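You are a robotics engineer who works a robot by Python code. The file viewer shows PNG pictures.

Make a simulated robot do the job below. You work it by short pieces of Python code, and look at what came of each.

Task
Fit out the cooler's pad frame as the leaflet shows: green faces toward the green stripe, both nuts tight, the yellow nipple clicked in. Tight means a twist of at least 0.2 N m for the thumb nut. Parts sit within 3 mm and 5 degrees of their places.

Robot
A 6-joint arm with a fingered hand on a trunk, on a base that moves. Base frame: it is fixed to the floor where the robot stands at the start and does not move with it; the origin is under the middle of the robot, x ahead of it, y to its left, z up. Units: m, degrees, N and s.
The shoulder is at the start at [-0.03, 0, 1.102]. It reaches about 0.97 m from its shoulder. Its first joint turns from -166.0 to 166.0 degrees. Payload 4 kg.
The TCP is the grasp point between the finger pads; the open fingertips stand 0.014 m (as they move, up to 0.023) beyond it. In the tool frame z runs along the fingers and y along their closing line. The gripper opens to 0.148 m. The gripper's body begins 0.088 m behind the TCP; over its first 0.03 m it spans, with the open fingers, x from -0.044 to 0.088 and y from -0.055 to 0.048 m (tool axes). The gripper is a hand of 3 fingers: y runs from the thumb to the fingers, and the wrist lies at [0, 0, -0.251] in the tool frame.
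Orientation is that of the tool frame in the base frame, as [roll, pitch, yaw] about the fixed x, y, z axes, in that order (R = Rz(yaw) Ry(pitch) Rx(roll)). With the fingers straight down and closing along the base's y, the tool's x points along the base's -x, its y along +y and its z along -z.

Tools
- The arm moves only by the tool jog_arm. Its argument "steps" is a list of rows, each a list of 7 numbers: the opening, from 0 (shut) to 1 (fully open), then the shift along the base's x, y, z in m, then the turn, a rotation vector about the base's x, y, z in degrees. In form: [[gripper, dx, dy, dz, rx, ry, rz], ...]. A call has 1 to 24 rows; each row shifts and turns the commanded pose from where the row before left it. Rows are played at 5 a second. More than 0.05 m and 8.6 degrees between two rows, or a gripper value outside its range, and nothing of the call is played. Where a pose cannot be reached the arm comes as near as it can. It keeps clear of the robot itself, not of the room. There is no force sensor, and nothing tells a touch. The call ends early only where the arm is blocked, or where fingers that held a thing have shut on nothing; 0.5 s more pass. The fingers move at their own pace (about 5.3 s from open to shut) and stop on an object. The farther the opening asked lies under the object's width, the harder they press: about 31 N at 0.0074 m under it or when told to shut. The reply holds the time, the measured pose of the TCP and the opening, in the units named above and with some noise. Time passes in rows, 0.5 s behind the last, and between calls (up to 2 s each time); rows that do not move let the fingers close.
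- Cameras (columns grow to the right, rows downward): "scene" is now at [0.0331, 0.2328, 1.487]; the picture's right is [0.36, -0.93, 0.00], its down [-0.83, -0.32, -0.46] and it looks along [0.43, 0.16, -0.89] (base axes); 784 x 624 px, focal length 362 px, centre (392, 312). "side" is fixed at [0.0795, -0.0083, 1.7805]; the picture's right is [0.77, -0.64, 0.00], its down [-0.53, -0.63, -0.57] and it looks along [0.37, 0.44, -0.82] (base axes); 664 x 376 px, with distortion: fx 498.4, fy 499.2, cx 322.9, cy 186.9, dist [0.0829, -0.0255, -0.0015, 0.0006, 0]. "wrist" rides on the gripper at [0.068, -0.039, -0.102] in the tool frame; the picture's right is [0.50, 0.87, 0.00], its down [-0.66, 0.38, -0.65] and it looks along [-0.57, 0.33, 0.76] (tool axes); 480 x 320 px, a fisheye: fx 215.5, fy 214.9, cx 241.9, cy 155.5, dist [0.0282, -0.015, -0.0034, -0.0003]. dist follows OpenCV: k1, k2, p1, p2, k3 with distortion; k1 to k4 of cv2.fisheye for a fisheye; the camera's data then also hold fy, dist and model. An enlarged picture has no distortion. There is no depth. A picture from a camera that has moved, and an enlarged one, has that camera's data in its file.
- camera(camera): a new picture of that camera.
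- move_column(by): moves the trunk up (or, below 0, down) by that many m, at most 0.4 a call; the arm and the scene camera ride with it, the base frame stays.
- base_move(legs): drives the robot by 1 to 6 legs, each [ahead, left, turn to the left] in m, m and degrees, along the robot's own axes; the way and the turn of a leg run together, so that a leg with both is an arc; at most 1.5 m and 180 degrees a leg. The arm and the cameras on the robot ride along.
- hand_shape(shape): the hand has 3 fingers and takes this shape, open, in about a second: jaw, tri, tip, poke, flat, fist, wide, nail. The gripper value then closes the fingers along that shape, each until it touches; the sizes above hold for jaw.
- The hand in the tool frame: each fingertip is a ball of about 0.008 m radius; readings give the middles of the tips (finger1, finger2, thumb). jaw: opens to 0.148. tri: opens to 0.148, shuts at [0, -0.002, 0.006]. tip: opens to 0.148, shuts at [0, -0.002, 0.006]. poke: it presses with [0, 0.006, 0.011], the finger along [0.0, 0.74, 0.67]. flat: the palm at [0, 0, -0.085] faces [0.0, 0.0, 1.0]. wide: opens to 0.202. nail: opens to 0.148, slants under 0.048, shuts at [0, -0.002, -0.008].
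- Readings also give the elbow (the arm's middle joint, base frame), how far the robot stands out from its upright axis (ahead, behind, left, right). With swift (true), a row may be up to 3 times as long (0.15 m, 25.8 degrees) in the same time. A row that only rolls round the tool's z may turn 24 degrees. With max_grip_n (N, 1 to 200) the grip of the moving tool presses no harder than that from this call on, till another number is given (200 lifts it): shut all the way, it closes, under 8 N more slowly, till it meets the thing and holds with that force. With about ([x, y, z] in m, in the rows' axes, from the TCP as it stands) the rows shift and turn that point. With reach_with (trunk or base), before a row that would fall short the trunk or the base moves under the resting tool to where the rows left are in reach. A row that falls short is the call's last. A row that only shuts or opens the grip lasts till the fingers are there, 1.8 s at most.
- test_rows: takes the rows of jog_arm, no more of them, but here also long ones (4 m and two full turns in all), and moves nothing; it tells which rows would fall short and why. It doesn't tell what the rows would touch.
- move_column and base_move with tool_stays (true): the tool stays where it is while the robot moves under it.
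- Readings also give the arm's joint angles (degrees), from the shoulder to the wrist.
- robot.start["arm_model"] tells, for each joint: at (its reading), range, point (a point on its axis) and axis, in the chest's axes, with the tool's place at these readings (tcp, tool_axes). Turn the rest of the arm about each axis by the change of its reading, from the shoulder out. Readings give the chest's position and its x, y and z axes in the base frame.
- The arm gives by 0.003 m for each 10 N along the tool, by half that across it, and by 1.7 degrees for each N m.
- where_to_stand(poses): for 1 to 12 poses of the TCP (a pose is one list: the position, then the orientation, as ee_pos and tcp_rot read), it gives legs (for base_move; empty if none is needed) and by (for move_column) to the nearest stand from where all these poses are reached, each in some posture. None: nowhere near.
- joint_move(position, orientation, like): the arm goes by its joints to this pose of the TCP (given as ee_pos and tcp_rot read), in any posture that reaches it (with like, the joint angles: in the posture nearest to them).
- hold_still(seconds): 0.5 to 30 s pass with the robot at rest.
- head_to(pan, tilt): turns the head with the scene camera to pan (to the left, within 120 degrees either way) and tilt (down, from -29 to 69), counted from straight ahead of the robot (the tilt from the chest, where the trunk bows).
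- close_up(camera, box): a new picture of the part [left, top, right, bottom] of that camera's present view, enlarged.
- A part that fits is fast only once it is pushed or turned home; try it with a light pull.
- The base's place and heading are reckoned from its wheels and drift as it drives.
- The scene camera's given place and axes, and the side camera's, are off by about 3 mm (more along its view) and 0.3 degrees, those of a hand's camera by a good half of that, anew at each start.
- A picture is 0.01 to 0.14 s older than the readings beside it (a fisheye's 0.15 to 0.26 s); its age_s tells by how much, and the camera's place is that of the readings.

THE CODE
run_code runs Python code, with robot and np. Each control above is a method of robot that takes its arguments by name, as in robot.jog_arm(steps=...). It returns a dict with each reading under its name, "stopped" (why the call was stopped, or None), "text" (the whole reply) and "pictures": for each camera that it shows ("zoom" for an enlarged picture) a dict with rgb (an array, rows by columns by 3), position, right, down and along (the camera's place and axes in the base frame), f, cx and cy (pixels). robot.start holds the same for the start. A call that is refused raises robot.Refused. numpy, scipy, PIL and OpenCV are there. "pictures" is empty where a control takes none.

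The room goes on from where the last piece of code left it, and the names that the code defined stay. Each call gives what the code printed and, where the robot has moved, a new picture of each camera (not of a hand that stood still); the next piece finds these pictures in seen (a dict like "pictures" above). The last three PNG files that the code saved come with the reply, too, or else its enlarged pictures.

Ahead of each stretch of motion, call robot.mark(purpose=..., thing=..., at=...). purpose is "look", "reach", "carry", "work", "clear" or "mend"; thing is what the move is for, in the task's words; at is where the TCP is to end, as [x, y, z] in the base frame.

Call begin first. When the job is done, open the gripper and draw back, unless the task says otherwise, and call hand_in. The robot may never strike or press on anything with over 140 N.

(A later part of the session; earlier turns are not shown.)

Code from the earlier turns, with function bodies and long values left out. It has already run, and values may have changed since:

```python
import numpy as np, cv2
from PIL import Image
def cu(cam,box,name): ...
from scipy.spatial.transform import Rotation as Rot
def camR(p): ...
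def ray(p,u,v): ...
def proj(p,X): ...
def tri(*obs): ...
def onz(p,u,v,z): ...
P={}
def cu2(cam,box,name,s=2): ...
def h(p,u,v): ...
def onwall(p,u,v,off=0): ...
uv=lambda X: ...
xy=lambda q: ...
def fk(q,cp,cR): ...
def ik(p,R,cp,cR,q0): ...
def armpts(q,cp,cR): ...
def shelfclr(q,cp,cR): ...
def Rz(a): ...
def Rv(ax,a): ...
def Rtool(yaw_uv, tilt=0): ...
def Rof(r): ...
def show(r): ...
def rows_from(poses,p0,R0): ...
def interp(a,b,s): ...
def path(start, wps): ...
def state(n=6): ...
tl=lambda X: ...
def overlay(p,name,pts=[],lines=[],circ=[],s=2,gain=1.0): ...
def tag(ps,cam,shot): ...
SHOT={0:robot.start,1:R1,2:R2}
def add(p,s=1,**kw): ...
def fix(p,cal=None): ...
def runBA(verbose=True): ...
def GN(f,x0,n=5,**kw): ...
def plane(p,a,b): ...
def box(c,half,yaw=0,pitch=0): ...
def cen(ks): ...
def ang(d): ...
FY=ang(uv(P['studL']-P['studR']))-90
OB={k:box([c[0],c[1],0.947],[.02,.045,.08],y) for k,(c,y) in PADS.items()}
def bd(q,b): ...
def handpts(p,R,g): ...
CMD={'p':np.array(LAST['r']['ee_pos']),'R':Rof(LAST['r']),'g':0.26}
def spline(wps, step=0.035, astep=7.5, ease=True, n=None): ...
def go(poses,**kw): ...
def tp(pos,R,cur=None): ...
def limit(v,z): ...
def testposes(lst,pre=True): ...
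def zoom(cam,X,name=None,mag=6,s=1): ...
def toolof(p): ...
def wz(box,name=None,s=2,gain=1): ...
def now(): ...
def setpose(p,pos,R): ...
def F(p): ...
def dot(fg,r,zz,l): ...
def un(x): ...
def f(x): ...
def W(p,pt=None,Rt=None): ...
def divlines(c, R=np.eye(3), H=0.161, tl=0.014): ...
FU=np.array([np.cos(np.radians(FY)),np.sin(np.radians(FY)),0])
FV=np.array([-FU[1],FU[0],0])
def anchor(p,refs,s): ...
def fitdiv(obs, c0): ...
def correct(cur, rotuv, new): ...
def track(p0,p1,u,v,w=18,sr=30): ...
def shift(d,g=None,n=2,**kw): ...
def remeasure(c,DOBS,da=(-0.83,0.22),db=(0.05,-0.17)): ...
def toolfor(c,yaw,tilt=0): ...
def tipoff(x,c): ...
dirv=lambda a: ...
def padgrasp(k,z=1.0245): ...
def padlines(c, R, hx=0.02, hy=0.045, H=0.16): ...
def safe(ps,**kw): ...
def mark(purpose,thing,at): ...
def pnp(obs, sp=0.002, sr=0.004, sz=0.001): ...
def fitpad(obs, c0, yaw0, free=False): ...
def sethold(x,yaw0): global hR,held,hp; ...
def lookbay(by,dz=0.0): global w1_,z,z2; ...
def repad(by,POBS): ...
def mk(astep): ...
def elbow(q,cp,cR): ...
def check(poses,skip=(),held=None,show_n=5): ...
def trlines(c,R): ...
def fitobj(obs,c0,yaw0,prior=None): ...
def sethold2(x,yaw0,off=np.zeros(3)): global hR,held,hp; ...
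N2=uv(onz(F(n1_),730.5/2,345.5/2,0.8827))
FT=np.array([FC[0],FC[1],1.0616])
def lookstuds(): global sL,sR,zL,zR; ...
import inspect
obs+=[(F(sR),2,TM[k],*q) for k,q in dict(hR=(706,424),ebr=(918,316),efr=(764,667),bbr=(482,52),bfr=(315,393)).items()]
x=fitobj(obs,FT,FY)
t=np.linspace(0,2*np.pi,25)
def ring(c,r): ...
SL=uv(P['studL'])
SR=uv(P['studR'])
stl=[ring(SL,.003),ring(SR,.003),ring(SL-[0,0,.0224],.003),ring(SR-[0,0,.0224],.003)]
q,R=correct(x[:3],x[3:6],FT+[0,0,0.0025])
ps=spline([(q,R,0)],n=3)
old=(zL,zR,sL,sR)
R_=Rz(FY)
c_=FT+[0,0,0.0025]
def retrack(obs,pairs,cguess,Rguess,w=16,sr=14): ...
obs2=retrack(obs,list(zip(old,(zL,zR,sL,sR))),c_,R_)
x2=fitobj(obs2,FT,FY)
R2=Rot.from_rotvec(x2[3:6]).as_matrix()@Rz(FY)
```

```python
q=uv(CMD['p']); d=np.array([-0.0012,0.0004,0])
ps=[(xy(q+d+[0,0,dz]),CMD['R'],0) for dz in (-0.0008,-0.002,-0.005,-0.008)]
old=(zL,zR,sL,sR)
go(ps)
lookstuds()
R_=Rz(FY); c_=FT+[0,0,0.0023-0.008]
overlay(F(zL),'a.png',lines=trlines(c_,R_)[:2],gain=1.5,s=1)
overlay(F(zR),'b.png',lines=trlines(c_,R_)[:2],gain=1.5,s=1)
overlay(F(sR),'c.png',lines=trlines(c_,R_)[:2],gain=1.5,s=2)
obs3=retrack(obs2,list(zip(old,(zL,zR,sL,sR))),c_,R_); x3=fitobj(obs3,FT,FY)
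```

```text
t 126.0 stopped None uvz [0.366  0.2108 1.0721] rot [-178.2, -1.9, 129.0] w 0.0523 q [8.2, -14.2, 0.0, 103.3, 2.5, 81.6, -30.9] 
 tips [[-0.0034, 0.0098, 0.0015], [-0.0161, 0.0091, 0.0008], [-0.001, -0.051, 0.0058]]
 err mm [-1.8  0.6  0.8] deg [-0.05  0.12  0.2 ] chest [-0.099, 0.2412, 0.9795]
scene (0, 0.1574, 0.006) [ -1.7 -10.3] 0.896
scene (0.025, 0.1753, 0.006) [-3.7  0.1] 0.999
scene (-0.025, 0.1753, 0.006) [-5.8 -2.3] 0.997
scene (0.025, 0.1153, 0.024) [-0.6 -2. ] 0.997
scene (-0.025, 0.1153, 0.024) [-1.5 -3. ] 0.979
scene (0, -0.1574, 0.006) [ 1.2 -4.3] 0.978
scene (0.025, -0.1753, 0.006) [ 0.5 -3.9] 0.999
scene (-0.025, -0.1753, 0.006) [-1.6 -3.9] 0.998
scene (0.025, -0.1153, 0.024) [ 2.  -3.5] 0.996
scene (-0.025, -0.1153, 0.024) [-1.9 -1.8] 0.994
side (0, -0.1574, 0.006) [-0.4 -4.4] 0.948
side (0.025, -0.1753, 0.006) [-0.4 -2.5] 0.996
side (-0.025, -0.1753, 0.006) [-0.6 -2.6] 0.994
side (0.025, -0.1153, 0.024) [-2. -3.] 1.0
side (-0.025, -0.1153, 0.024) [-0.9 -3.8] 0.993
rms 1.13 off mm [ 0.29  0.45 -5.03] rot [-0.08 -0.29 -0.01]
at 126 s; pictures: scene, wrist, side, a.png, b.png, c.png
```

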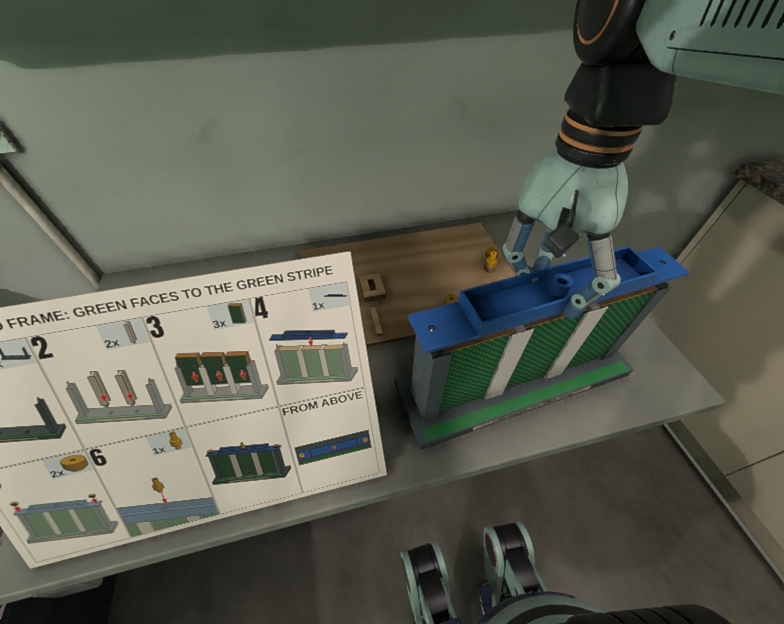

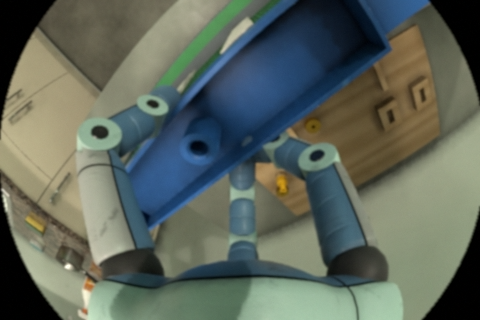

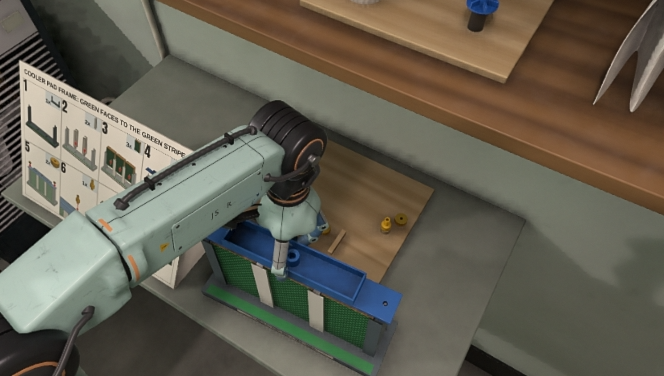

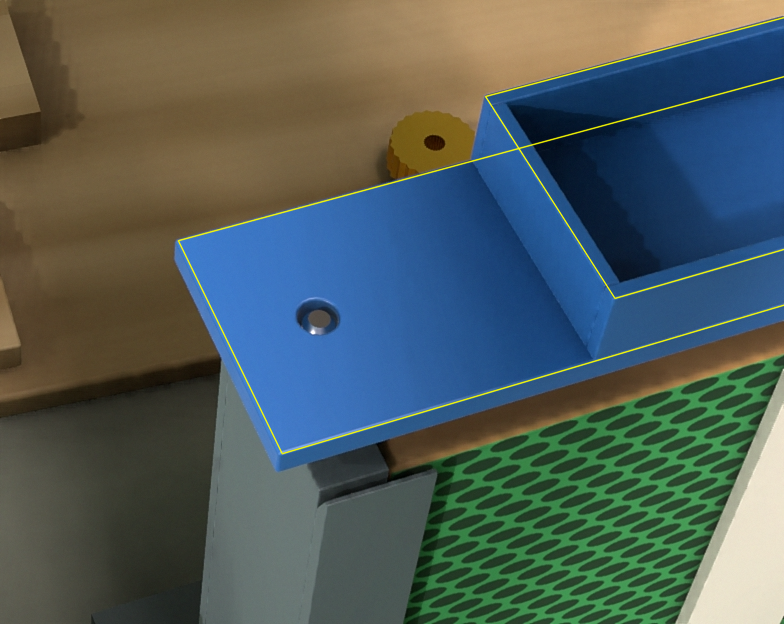

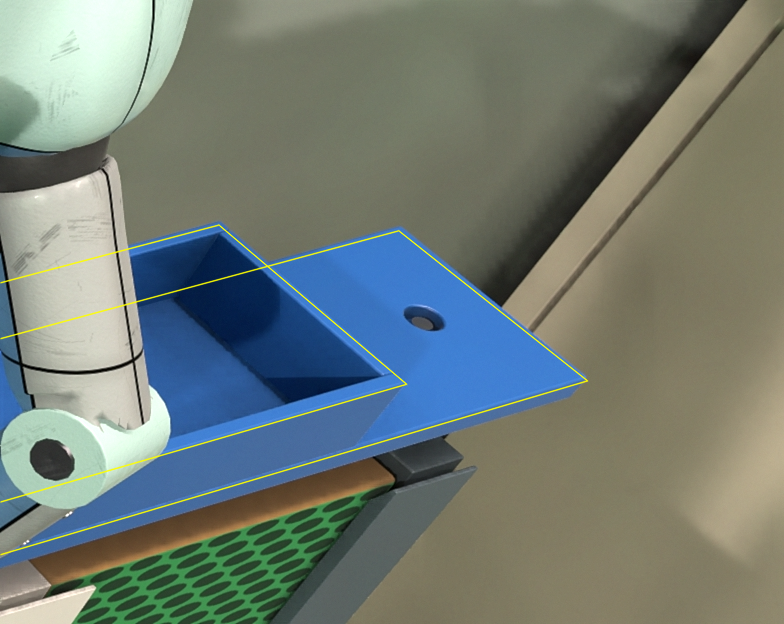

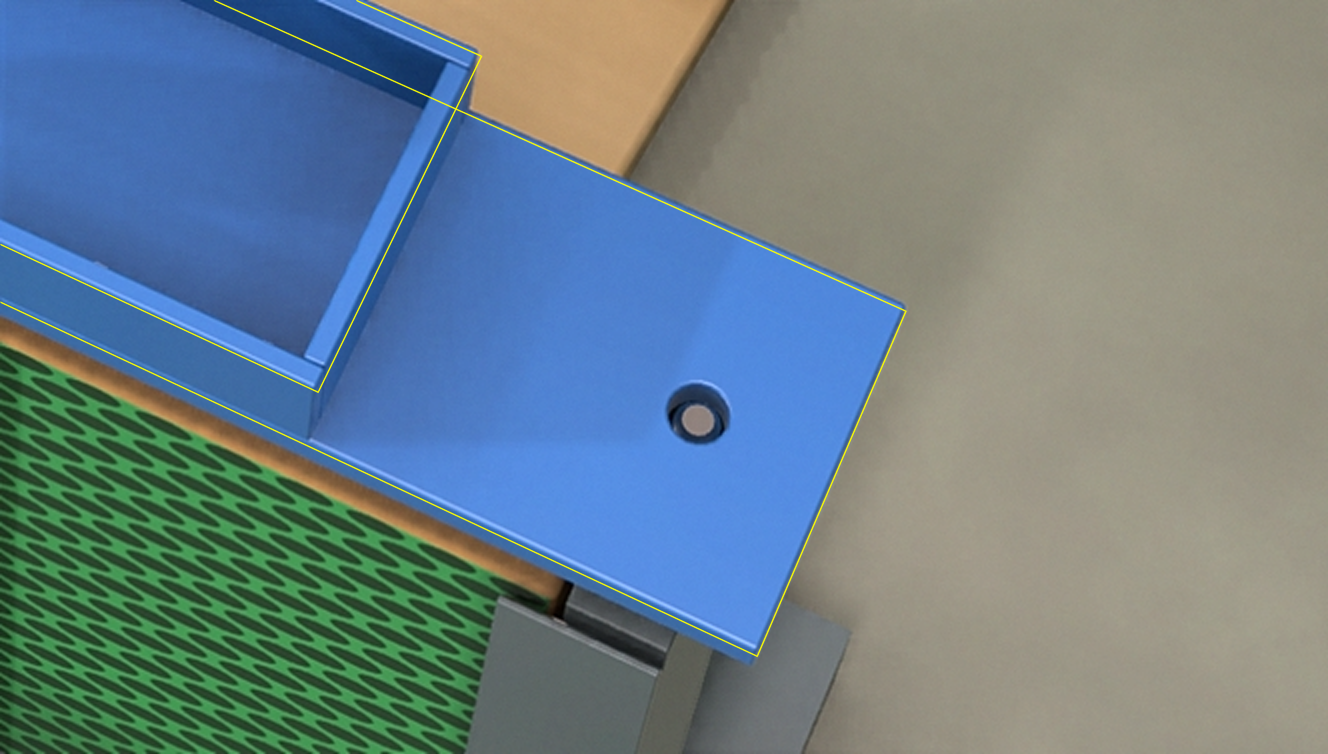

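```python
old=(zL,zR,sL,sR)
shift([-0.3,-0.2,-18.0],n=5)
lookstuds()
R_=Rz(FY); c_=FT+[0,0,-0.0224]
overlay(F(zL),'a.png',lines=trlines(c_,R_)[:2],gain=1.5,s=1)
overlay(F(zR),'b.png',lines=trlines(c_,R_)[:2],gain=1.5,s=1)
overlay(F(sR),'c.png',lines=trlines(c_,R_)[:2],gain=1.5,s=2)
obs4=retrack(obs3,list(zip(old,(zL,zR,sL,sR))),c_,R_); x4=fitobj(obs4,FT,FY)
```

```text
t 127.2 stopped None uvz [0.3656 0.2105 1.055 ] rot [-178.3, -1.9, 129.0] w 0.0523 q [8.1, -14.1, 0.0, 106.0, 2.5, 78.7, -30.9] 
 tips [[-0.0034, 0.0098, 0.0015], [-0.0161, 0.0091, 0.0008], [-0.001, -0.051, 0.0058]]
 err mm [-1.9  0.5  1.7] deg [-0.01  0.02  0.19] chest [-0.099, 0.2412, 0.9796]
scene (0.025, 0.1753, 0.006) [-2.9  2.1] 0.999
scene (-0.025, 0.1753, 0.006) [-4.3 -0.7] 0.996
scene (0.025, 0.1153, 0.024) [0.3 0.1] 0.979
scene (-0.025, 0.1153, 0.024) [-0.  -0.6] 0.977
scene (0, -0.1574, 0.006) [-0.6 -2.2] 0.539
scene (0.025, -0.1753, 0.006) [0.  0.5] 0.997
scene (-0.025, -0.1753, 0.006) [-1.6 -0.2] 0.998
scene (0.025, -0.1153, 0.024) [2.1 0.5] 0.995
scene (-0.025, -0.1153, 0.024) [-1.6  2.2] 0.988
side (0, -0.1574, 0.006) [-0.5 -3.3] 0.593
side (0.025, -0.1753, 0.006) [-2.1  0.4] 0.998
side (-0.025, -0.1753, 0.006) [-2.  -0.2] 0.999
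side (0.025, -0.1153, 0.024) [-3.  -0.4] 0.997
side (-0.025, -0.1153, 0.024) [-2.2 -1.1] 0.989
rms 1.1 off mm [ -0.31   0.53 -21.99] rot [ 0.09 -0.12 -0.  ]
at 127 s; pictures: scene, wrist, side, a.png, b.png, c.png
```

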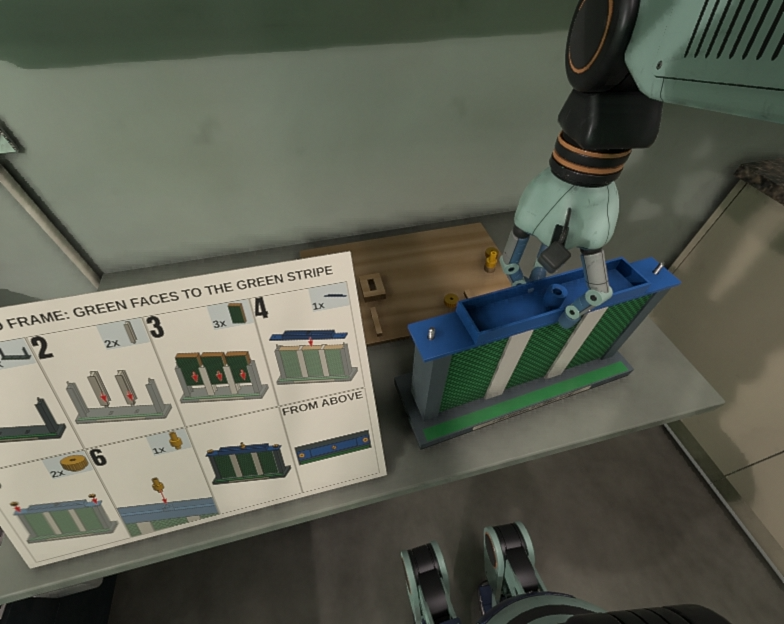

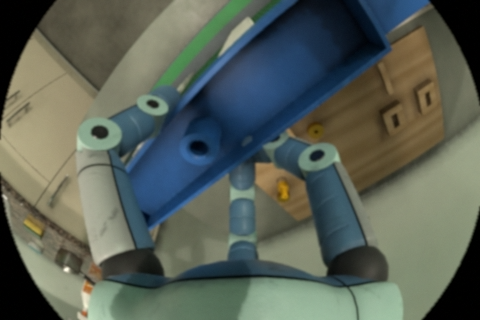

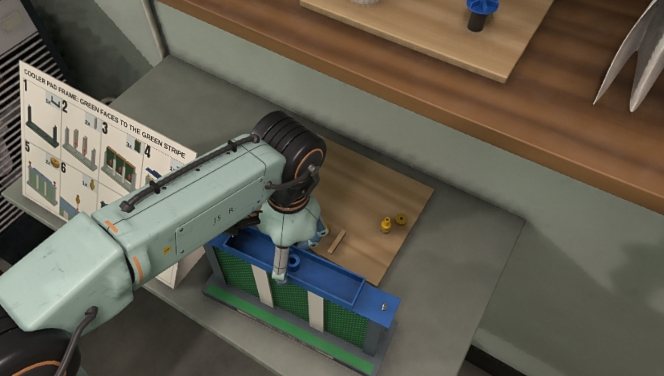

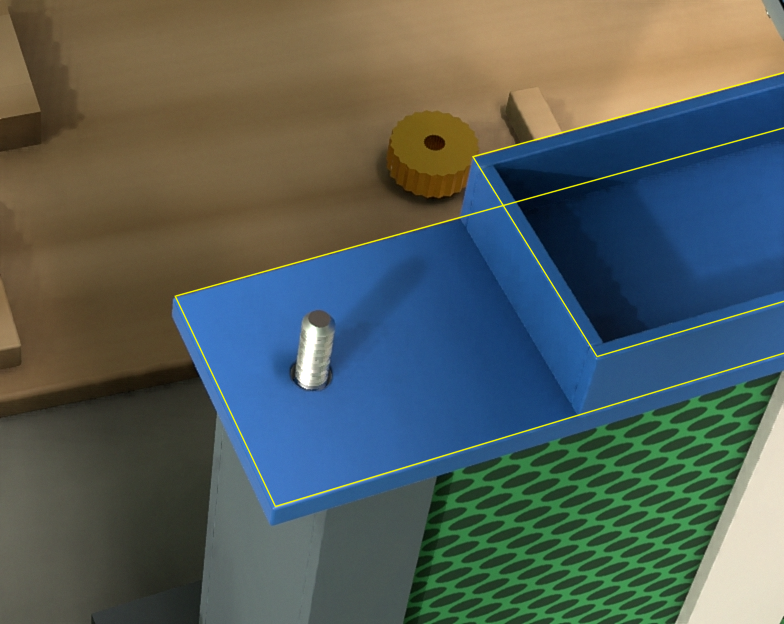

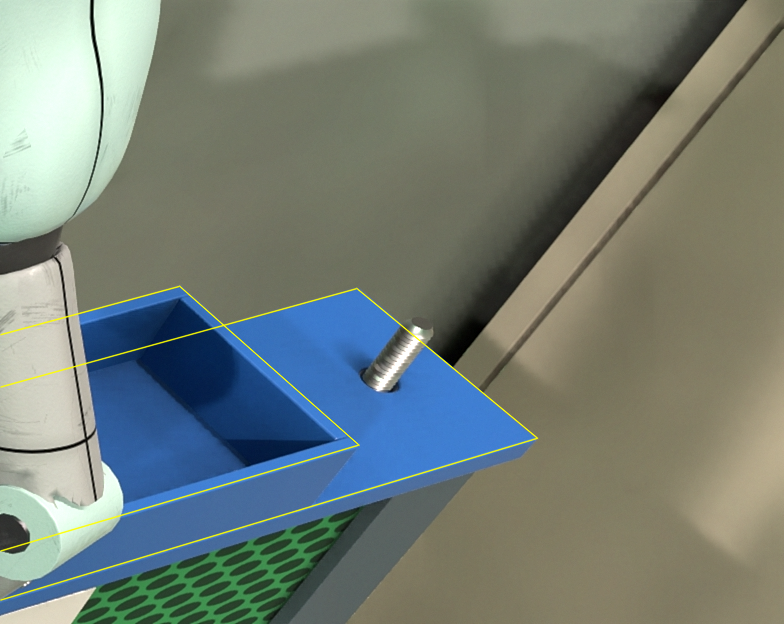

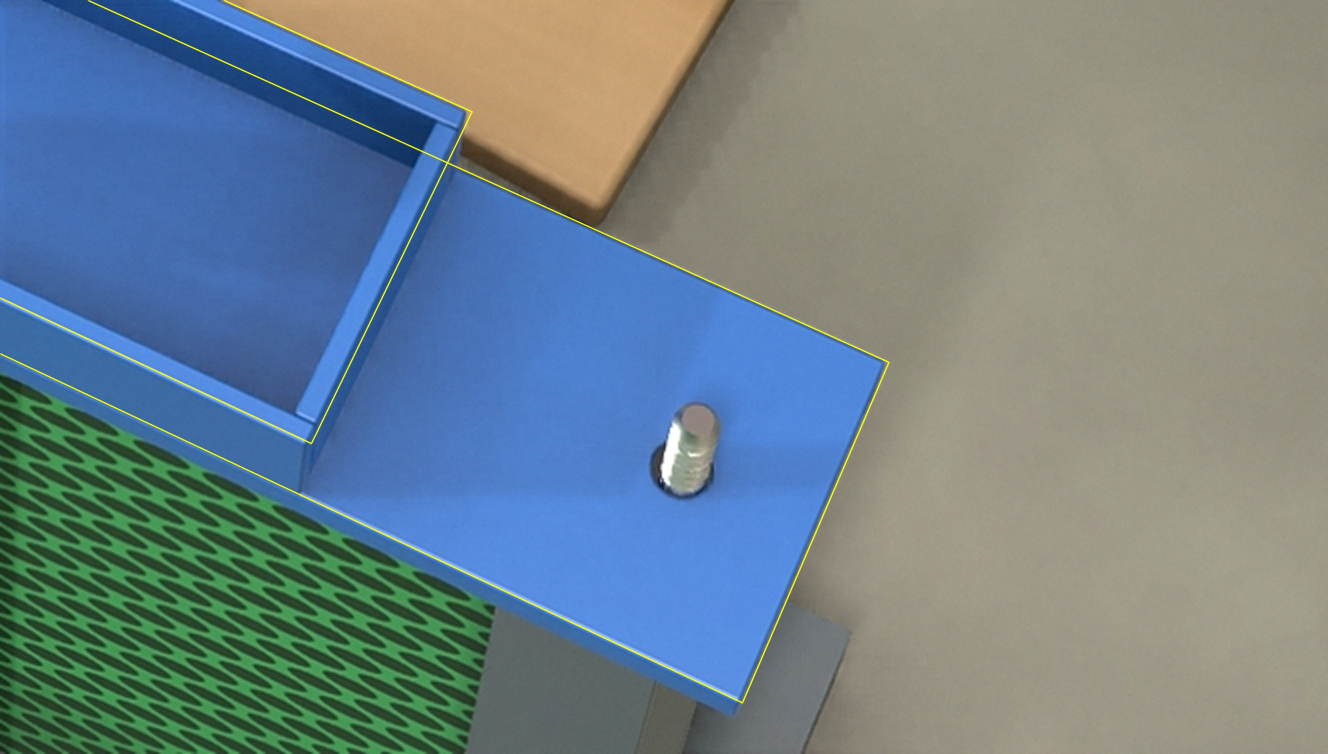

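```python
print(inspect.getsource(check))
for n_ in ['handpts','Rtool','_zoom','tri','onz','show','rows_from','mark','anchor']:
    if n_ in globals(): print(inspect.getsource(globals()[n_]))
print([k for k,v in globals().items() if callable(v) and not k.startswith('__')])
for k,r in SHOT.items():
    if isinstance(r,dict) and 'ee_pos' in r: print(k,uv(np.array(r['ee_pos'])).round(3),r['tcp_rot'],[kk for kk in r.get('pictures',{})], [r[kk] for kk in r if 'tip' in kk or 'width' in kk])
z1=zoom('scene',[xy([0.5171,0.2352,0.875])],'a.png',s=2)
```

```text
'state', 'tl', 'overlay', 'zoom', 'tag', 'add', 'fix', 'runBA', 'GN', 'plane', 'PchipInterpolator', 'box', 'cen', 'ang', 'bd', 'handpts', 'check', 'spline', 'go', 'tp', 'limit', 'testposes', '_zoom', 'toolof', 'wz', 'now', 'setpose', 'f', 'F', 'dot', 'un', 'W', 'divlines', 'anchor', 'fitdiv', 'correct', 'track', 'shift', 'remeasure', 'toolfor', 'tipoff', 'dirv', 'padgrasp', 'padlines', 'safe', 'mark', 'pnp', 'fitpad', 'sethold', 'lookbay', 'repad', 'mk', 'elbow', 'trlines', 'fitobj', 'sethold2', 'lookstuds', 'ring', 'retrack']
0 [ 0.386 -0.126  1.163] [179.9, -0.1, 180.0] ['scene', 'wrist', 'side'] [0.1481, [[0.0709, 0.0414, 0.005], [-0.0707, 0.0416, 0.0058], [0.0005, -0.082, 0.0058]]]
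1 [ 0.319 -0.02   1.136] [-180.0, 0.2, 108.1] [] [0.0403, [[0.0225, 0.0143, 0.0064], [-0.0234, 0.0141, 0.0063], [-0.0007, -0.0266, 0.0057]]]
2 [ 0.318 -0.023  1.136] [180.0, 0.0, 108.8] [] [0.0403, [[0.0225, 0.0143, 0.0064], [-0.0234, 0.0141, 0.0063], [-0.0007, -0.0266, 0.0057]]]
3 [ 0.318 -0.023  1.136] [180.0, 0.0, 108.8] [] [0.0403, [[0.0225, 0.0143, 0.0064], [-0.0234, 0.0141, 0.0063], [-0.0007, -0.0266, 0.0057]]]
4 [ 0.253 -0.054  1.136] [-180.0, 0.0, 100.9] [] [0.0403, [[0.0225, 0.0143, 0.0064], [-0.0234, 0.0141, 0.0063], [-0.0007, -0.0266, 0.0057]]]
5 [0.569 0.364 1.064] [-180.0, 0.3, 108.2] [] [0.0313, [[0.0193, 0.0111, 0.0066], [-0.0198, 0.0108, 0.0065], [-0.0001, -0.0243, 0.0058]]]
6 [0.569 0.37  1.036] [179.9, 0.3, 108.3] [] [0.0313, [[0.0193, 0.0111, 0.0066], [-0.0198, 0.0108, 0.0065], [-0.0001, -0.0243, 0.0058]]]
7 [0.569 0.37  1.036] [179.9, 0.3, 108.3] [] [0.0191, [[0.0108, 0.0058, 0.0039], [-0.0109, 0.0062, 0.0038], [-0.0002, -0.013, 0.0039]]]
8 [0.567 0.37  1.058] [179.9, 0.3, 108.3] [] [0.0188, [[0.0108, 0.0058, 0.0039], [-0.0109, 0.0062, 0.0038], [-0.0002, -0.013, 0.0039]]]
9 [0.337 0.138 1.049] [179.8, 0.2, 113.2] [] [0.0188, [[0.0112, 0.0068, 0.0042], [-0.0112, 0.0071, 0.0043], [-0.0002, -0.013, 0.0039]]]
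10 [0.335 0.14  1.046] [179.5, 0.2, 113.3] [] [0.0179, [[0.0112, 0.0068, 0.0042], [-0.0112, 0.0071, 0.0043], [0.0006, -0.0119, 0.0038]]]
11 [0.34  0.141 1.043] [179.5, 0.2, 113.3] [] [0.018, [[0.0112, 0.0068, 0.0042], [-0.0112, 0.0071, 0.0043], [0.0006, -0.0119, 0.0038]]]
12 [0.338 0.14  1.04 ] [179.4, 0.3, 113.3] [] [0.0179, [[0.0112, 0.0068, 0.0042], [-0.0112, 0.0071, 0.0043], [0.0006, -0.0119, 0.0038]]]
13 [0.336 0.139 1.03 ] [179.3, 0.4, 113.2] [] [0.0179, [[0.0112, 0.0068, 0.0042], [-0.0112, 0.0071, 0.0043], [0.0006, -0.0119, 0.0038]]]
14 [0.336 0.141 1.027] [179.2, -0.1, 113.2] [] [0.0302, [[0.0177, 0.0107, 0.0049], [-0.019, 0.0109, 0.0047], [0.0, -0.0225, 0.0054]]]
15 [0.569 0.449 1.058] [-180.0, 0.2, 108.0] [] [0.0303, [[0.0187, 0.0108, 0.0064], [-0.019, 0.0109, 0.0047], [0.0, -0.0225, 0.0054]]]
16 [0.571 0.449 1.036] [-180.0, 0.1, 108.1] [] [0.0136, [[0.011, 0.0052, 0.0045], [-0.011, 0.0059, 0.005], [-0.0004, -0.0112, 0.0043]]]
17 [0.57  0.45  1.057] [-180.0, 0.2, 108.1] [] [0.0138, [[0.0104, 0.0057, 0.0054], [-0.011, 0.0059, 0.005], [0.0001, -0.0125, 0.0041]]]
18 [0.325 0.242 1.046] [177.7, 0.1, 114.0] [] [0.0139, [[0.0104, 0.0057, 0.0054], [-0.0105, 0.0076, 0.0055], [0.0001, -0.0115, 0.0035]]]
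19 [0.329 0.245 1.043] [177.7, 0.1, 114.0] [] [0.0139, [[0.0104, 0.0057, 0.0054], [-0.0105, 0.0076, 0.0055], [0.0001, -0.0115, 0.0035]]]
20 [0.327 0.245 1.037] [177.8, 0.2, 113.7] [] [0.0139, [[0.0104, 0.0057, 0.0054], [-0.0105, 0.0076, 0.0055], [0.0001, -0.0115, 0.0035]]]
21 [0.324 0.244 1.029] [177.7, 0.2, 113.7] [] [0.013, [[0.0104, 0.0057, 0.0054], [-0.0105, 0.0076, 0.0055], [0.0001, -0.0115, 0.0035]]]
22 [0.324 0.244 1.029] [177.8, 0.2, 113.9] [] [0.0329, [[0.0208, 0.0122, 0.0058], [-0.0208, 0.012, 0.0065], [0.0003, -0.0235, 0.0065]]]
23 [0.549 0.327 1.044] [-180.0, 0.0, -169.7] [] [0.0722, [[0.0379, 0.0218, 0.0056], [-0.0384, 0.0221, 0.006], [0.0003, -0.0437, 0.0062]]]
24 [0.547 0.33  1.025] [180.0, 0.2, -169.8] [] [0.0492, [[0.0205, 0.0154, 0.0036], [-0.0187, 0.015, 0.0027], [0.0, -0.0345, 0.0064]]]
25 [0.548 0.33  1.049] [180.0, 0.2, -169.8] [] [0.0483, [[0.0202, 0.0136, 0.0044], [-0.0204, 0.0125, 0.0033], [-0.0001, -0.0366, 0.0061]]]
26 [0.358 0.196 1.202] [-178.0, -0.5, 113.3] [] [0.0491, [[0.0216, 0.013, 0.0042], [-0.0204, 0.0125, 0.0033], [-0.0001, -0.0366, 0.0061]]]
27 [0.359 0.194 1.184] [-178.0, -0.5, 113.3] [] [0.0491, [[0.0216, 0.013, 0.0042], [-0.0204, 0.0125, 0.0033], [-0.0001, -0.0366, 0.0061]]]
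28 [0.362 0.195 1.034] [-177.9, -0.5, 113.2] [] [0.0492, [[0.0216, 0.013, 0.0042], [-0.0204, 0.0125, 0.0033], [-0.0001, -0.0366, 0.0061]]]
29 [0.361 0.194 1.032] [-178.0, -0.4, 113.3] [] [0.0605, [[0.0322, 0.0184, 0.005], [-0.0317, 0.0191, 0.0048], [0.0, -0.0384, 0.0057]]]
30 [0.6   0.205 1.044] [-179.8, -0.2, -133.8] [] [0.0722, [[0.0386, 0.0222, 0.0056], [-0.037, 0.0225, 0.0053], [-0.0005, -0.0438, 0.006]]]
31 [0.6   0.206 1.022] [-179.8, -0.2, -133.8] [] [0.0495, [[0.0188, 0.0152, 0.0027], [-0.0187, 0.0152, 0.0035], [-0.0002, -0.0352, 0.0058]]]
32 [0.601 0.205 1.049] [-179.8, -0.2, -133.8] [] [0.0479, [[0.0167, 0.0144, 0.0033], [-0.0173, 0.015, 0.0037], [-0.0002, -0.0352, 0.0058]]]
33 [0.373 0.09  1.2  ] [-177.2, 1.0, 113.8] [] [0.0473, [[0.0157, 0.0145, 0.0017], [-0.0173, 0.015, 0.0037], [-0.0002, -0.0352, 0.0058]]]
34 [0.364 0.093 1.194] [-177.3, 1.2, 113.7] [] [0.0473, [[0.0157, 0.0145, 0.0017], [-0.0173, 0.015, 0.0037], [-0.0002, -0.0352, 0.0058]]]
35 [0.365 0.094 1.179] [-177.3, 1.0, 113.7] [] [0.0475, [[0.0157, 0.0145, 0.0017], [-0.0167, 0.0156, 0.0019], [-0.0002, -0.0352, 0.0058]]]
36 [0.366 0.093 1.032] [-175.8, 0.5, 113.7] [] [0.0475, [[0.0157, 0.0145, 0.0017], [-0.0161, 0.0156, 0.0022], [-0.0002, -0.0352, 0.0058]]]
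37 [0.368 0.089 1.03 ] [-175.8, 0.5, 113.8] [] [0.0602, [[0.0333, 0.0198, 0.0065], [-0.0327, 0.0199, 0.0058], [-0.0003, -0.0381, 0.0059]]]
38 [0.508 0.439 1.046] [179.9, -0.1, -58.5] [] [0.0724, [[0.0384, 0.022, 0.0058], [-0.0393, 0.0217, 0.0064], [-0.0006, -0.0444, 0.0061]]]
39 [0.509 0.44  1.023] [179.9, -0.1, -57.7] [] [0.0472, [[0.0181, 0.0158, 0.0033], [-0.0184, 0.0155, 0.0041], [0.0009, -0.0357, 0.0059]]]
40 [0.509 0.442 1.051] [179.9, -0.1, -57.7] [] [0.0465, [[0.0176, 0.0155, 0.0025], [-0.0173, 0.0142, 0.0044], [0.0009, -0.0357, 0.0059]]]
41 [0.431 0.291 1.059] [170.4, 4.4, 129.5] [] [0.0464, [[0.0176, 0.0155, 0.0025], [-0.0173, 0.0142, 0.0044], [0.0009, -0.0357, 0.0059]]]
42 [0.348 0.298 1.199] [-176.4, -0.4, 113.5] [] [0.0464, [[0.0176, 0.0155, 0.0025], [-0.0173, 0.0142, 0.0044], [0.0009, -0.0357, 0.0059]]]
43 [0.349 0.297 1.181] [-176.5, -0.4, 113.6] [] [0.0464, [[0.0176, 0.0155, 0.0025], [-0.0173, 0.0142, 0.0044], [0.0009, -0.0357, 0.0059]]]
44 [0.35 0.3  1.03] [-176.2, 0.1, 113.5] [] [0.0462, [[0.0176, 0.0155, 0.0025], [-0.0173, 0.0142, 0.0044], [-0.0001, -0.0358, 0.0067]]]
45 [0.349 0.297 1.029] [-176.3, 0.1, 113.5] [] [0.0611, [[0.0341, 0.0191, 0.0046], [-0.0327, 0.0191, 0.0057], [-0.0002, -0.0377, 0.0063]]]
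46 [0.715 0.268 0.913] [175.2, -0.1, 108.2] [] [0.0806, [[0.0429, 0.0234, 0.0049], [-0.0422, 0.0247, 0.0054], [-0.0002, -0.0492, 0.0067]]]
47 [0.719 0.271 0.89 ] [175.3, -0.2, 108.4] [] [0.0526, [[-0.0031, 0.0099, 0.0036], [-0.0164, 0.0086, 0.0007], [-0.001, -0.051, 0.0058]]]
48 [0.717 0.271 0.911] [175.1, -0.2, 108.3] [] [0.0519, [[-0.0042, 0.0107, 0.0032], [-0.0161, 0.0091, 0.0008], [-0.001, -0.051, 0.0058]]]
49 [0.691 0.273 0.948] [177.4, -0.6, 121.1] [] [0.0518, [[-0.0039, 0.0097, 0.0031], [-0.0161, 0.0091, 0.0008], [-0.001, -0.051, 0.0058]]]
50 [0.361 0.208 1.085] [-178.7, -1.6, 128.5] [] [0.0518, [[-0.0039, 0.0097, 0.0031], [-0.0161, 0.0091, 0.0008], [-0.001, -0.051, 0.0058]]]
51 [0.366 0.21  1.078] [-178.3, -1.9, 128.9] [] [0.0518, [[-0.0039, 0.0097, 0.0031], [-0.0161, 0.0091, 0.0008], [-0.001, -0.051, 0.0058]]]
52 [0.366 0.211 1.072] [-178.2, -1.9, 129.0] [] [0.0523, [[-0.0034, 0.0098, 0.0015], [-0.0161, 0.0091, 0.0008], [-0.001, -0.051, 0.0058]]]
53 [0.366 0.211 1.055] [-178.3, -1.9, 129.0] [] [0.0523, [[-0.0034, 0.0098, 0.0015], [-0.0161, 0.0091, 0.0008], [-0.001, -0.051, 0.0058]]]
at 127 s; pictures: a.png
```

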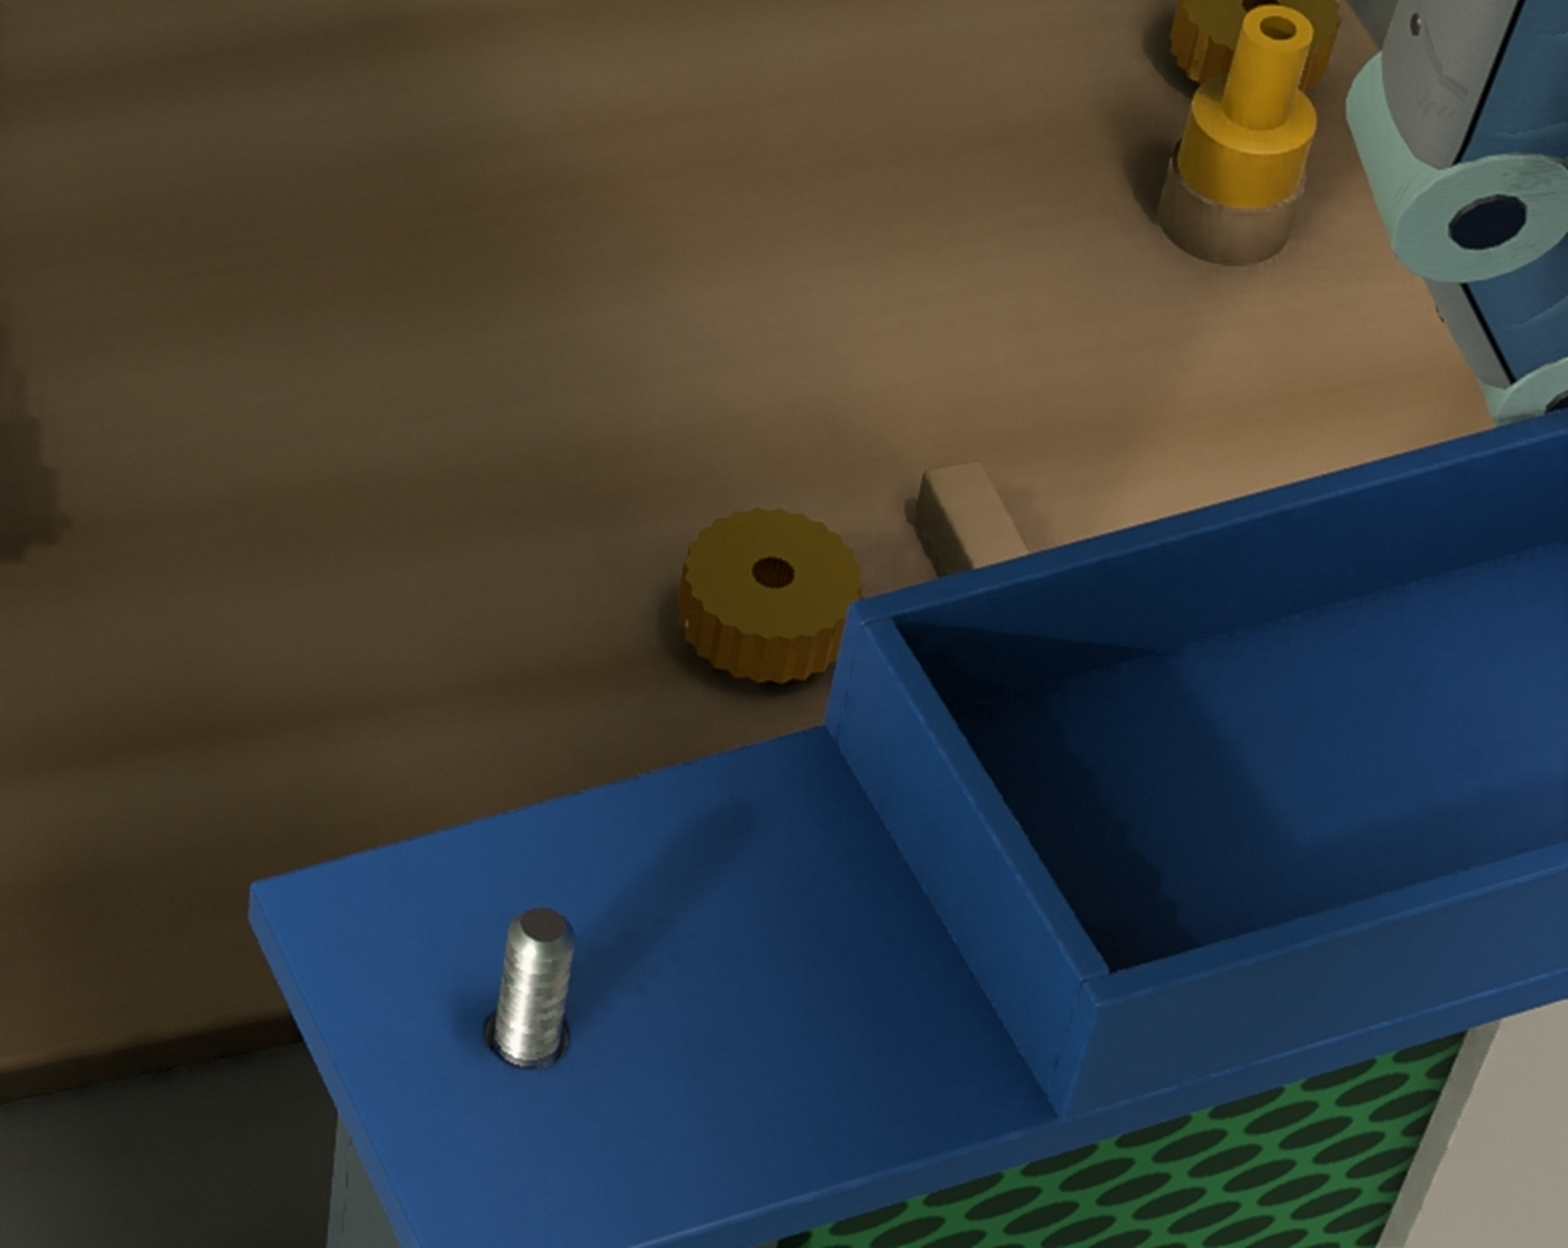

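```python
s2=zoom('side',[xy([0.603,0.118,0.885])])
def crop(p,X,name,h=70,s=8,lines=[],gain=1.0):
    overlay(p,'t.png',lines=lines,s=s,gain=gain); q=proj(p,X)[0]
    im=Image.open('t.png').crop([int((q[0]-h)*s),int((q[1]-h)*s),int((q[0]+h)*s),int((q[1]+h)*s)])
    import os; os.remove('t.png')
    if name: im.save(name)
    return np.array(im)
N1=np.array([0.5171,0.2352,0.8827])
crop(F(z1),xy(N1),'a.png',lines=[ring(N1,.0135),ring(N1-[0,0,.012],.0135),ring(N1,.003)],gain=1.8)
N2_=np.r_[N2[:2],0.8827]
crop(F(s2),xy([0.603,0.118,0.885]),'b.png',h=110,s=6,lines=[ring(N2_,.0135),ring(N2_-[0,0,.012],.0135),ring(N2_,.003)],gain=1.2)
```

```text
at 127 s; pictures: a.png, b.png
```

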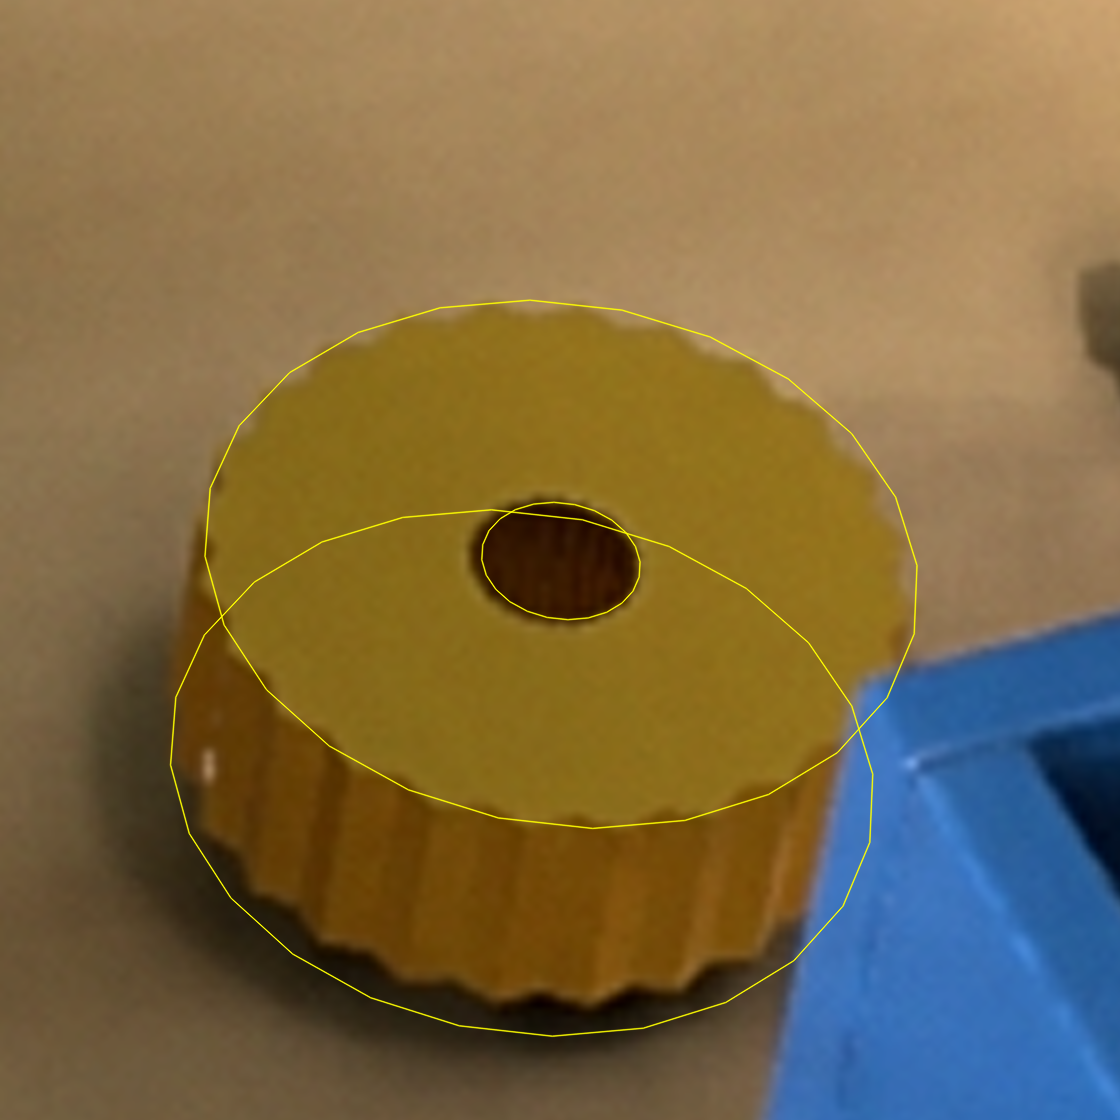

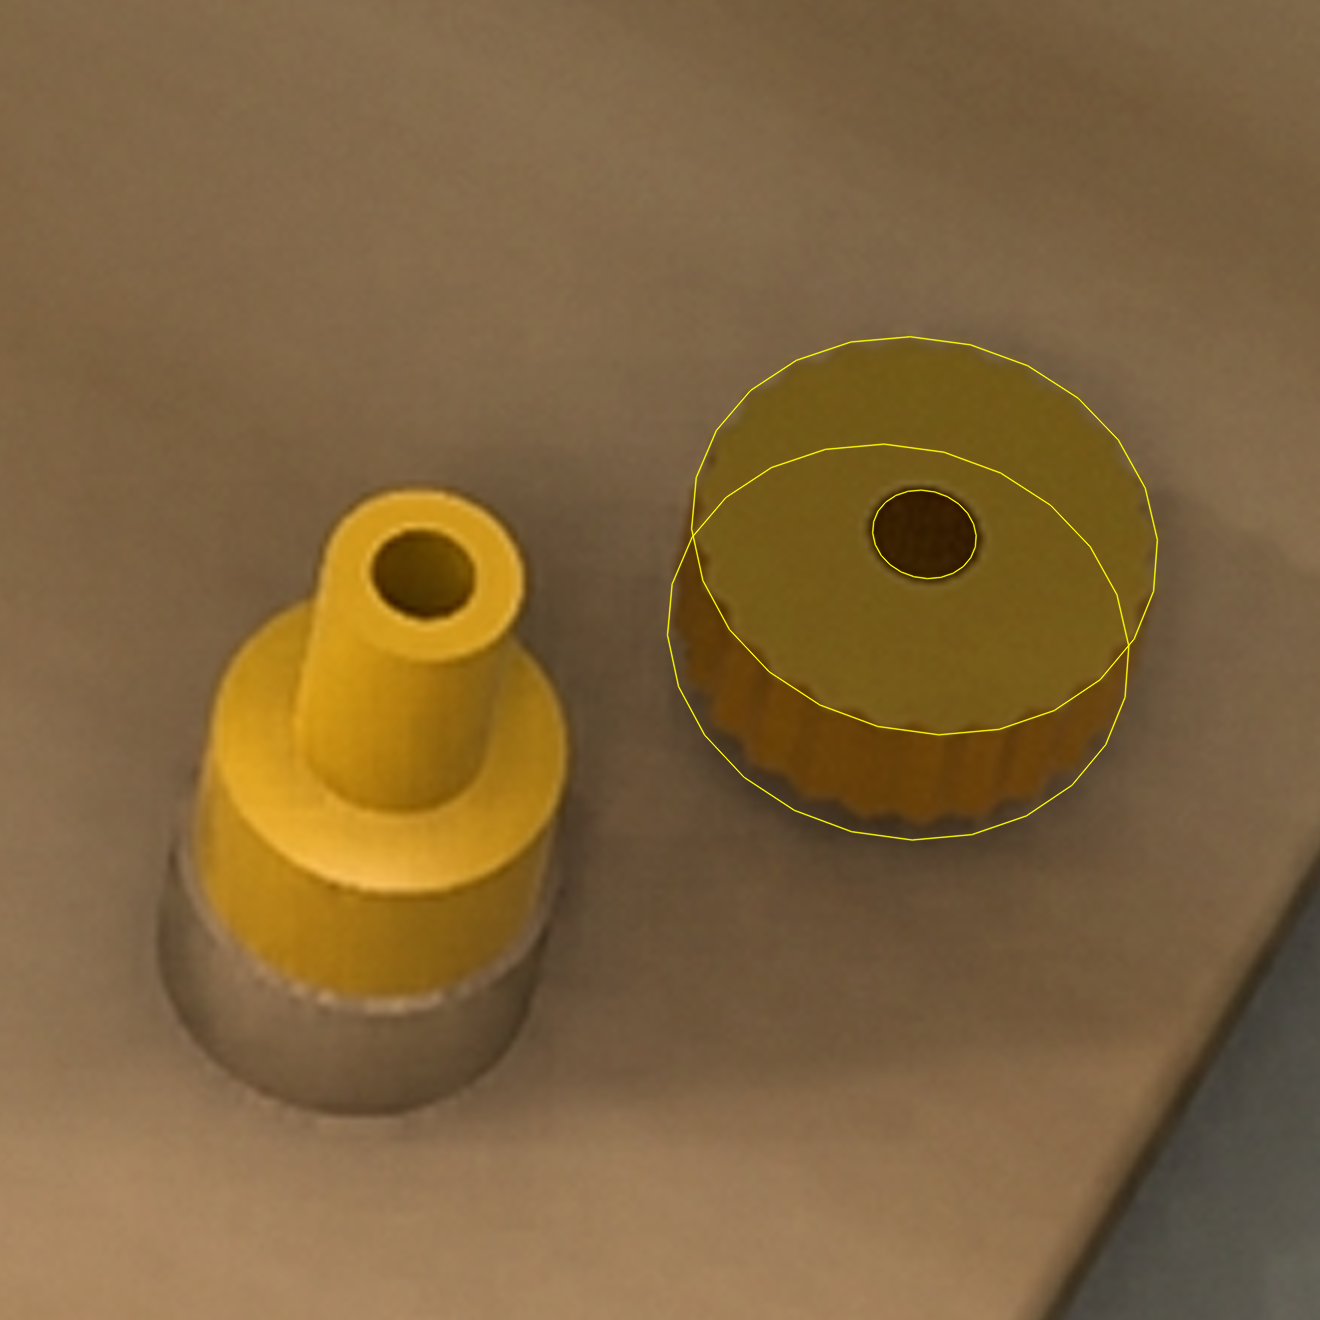

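```python
TC=np.r_[x4[:2],1.0394]
OB['plate']=(TC+[0,0,.003],np.array([.025,.1753,.003]),Rz(FY)); OB['tbox']=(TC+[0,0,.012],np.array([.025,.1153,.012]),Rz(FY)); OB['boss']=(TC+[0,0,.013],np.array([.011,.011,.013]),Rz(FY))
OB['rail']=(np.array([0.497,0.196,0.871]),np.array([.036,.005,.005]),np.eye(3))
print(FU,FV)
n_=Rz(FY)@[1,0,0]; q0=uv(CMD['p']); R0=CMD['R']
rel=[(xy(q0+n_*s*0.001),R0,0.8) for s in (0.8,1.7,2.9,4.5,6.1,7.7,9.3,10.3)]
sav=dict(CMD); CMD.update(p=rel[-1][0],g=0.8)
q1=uv(CMD['p'])
path=spline([(q1+[0,0,0.02],R0,0.8,0.012),(q1+[0.004,0.002,0.045],Rtool(26,7),0.8),((0.425,0.22,1.098),Rtool(55,15),0.3),((0.468,0.228,1.06),Rtool(85,13),0.3),((0.51,0.235,0.965),Rtool(132,3),0.3),((0.5181,0.2357,0.905),Rtool(160,0),0.3)],astep=8.2)
safe(path[3:] if False else path,show_n=8); check(path[4:],show_n=8)
CMD.update(sav)
```

```text
[0.996  0.0896 0.    ] [-0.0896  0.996   0.    ]
clear [('tbox', (0.0007, 0)), ('plate', (0.004, 0)), ('nut1', (0.0099, 20)), ('pM', (0.0129, 0)), ('boss', (0.0146, 3)), ('rail', (0.0189, 20)), ('pL', (0.0221, 0)), ('e1', (0.0226, 0))]
q [   1.  -19.   95.    0.   60. -163.] [  8.  13. 104.   3.  82. -31.] end [   1.   13.   96.    0.   60. -163.]
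21 every row is in reach
max step 0.0209 8.04
clear [('nut1', (0.0099, 16)), ('tbox', (0.0162, 0)), ('boss', (0.0174, 0)), ('rail', (0.0189, 16)), ('tray', (0.0233, 16)), ('shelf', (0.0312, 5)), ('plate', (0.0342, 0)), ('pM', (0.0417, 0))]
q [   1.  -18.   95.    0.   60. -163.] [  7.  13. 104.   3.  73. -46.] end [   1.   13.   96.    0.   60. -163.]
at 127 s; pictures: scene, wrist, side
```

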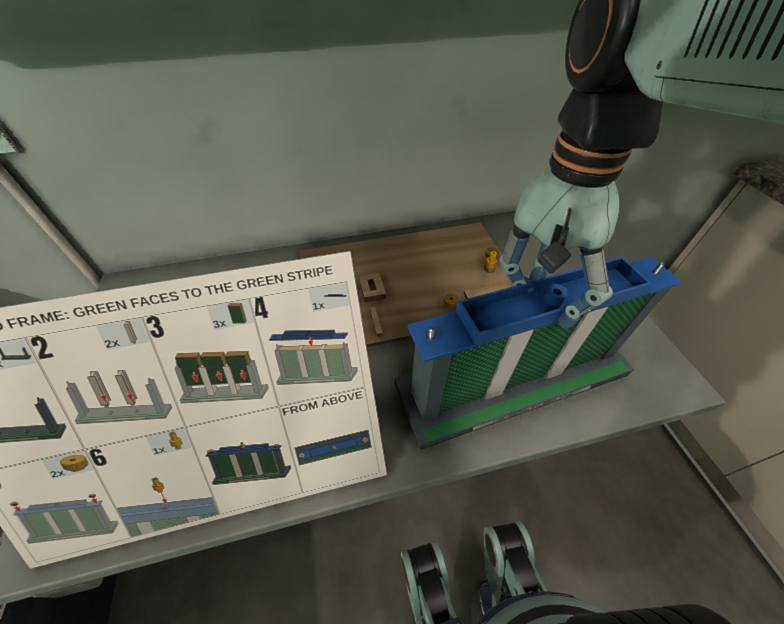

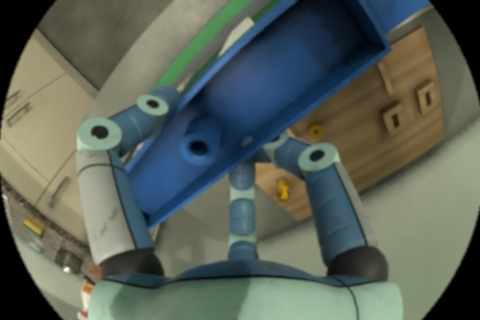

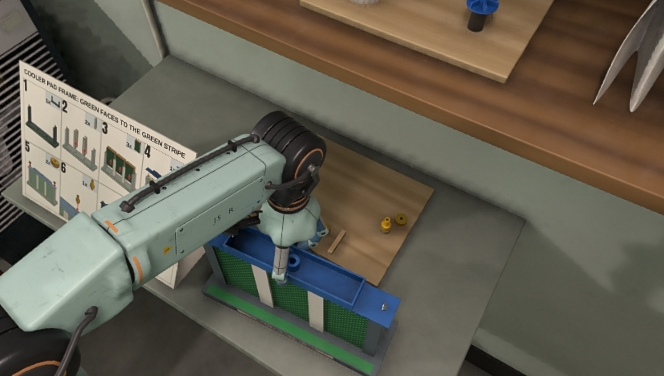

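```python
rel=[(xy(q0+n_*s*0.001),R0,0.82) for s in (1.2,2.4,3.6,4.9,6.3,7.7,9.0,10.3)]
mark('clear','blue trough',q1+[0.004,0.002,0.045])
old=(zL,zR,sL,sR)
go(rel)
lookstuds()
overlay(F(zL),'a.png',lines=trlines(c_,R_)[:2]+stl[:2],gain=1.5,s=1)
overlay(F(zR),'b.png',lines=trlines(c_,R_)[:2]+stl[:2],gain=1.5,s=1)
overlay(F(sR),'c.png',lines=trlines(c_,R_)[:2]+stl[:2],gain=1.5,s=1)
obs5=retrack(obs4,list(zip(old,(zL,zR,sL,sR))),c_,R_); x5=fitobj(obs5,FT,FY)
```

```text
t 129.3 stopped None uvz [0.3768 0.2125 1.0536] rot [-178.1, -1.9, 128.8] w 0.1239 q [7.5, -12.3, 0.0, 104.2, 2.3, 78.8, -30.3] 
 tips [[0.0583, 0.0349, 0.0051], [-0.0594, 0.0355, 0.0053], [0.0005, -0.0686, 0.0069]]
 err mm [-0.9  1.6  0.3] deg [-0.08  0.21 -0.  ] chest [-0.099, 0.2412, 0.9795]
scene (0.025, 0.1753, 0.006) [-3.3  0.9] 0.999
scene (-0.025, 0.1753, 0.006) [-4.3 -3.5] 0.997
scene (0.025, 0.1153, 0.024) [-1.1 -2. ] 0.998
scene (-0.025, 0.1153, 0.024) [-1. -5.] 0.988
scene (0.025, -0.1753, 0.006) [-4.9 -1.9] 1.0
scene (-0.025, -0.1753, 0.006) [-5.9 -4.7] 0.998
scene (0.025, -0.1153, 0.024) [-2.7 -2.2] 0.998
scene (-0.025, -0.1153, 0.024) [-5.4 -3.2] 0.987
side (0.025, -0.1753, 0.006) [ 0.1 -3. ] 1.0
side (-0.025, -0.1753, 0.006) [ 0.8 -4.2] 0.999
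side (0.025, -0.1153, 0.024) [-0.6 -3.9] 0.997
side (-0.025, -0.1153, 0.024) [ 0.9 -5.3] 0.985
rms 1.09 off mm [  0.56   0.42 -22.13] rot [0.05 0.41 0.13]
at 129 s; pictures: scene, wrist, side, a.png, b.png, c.png
```

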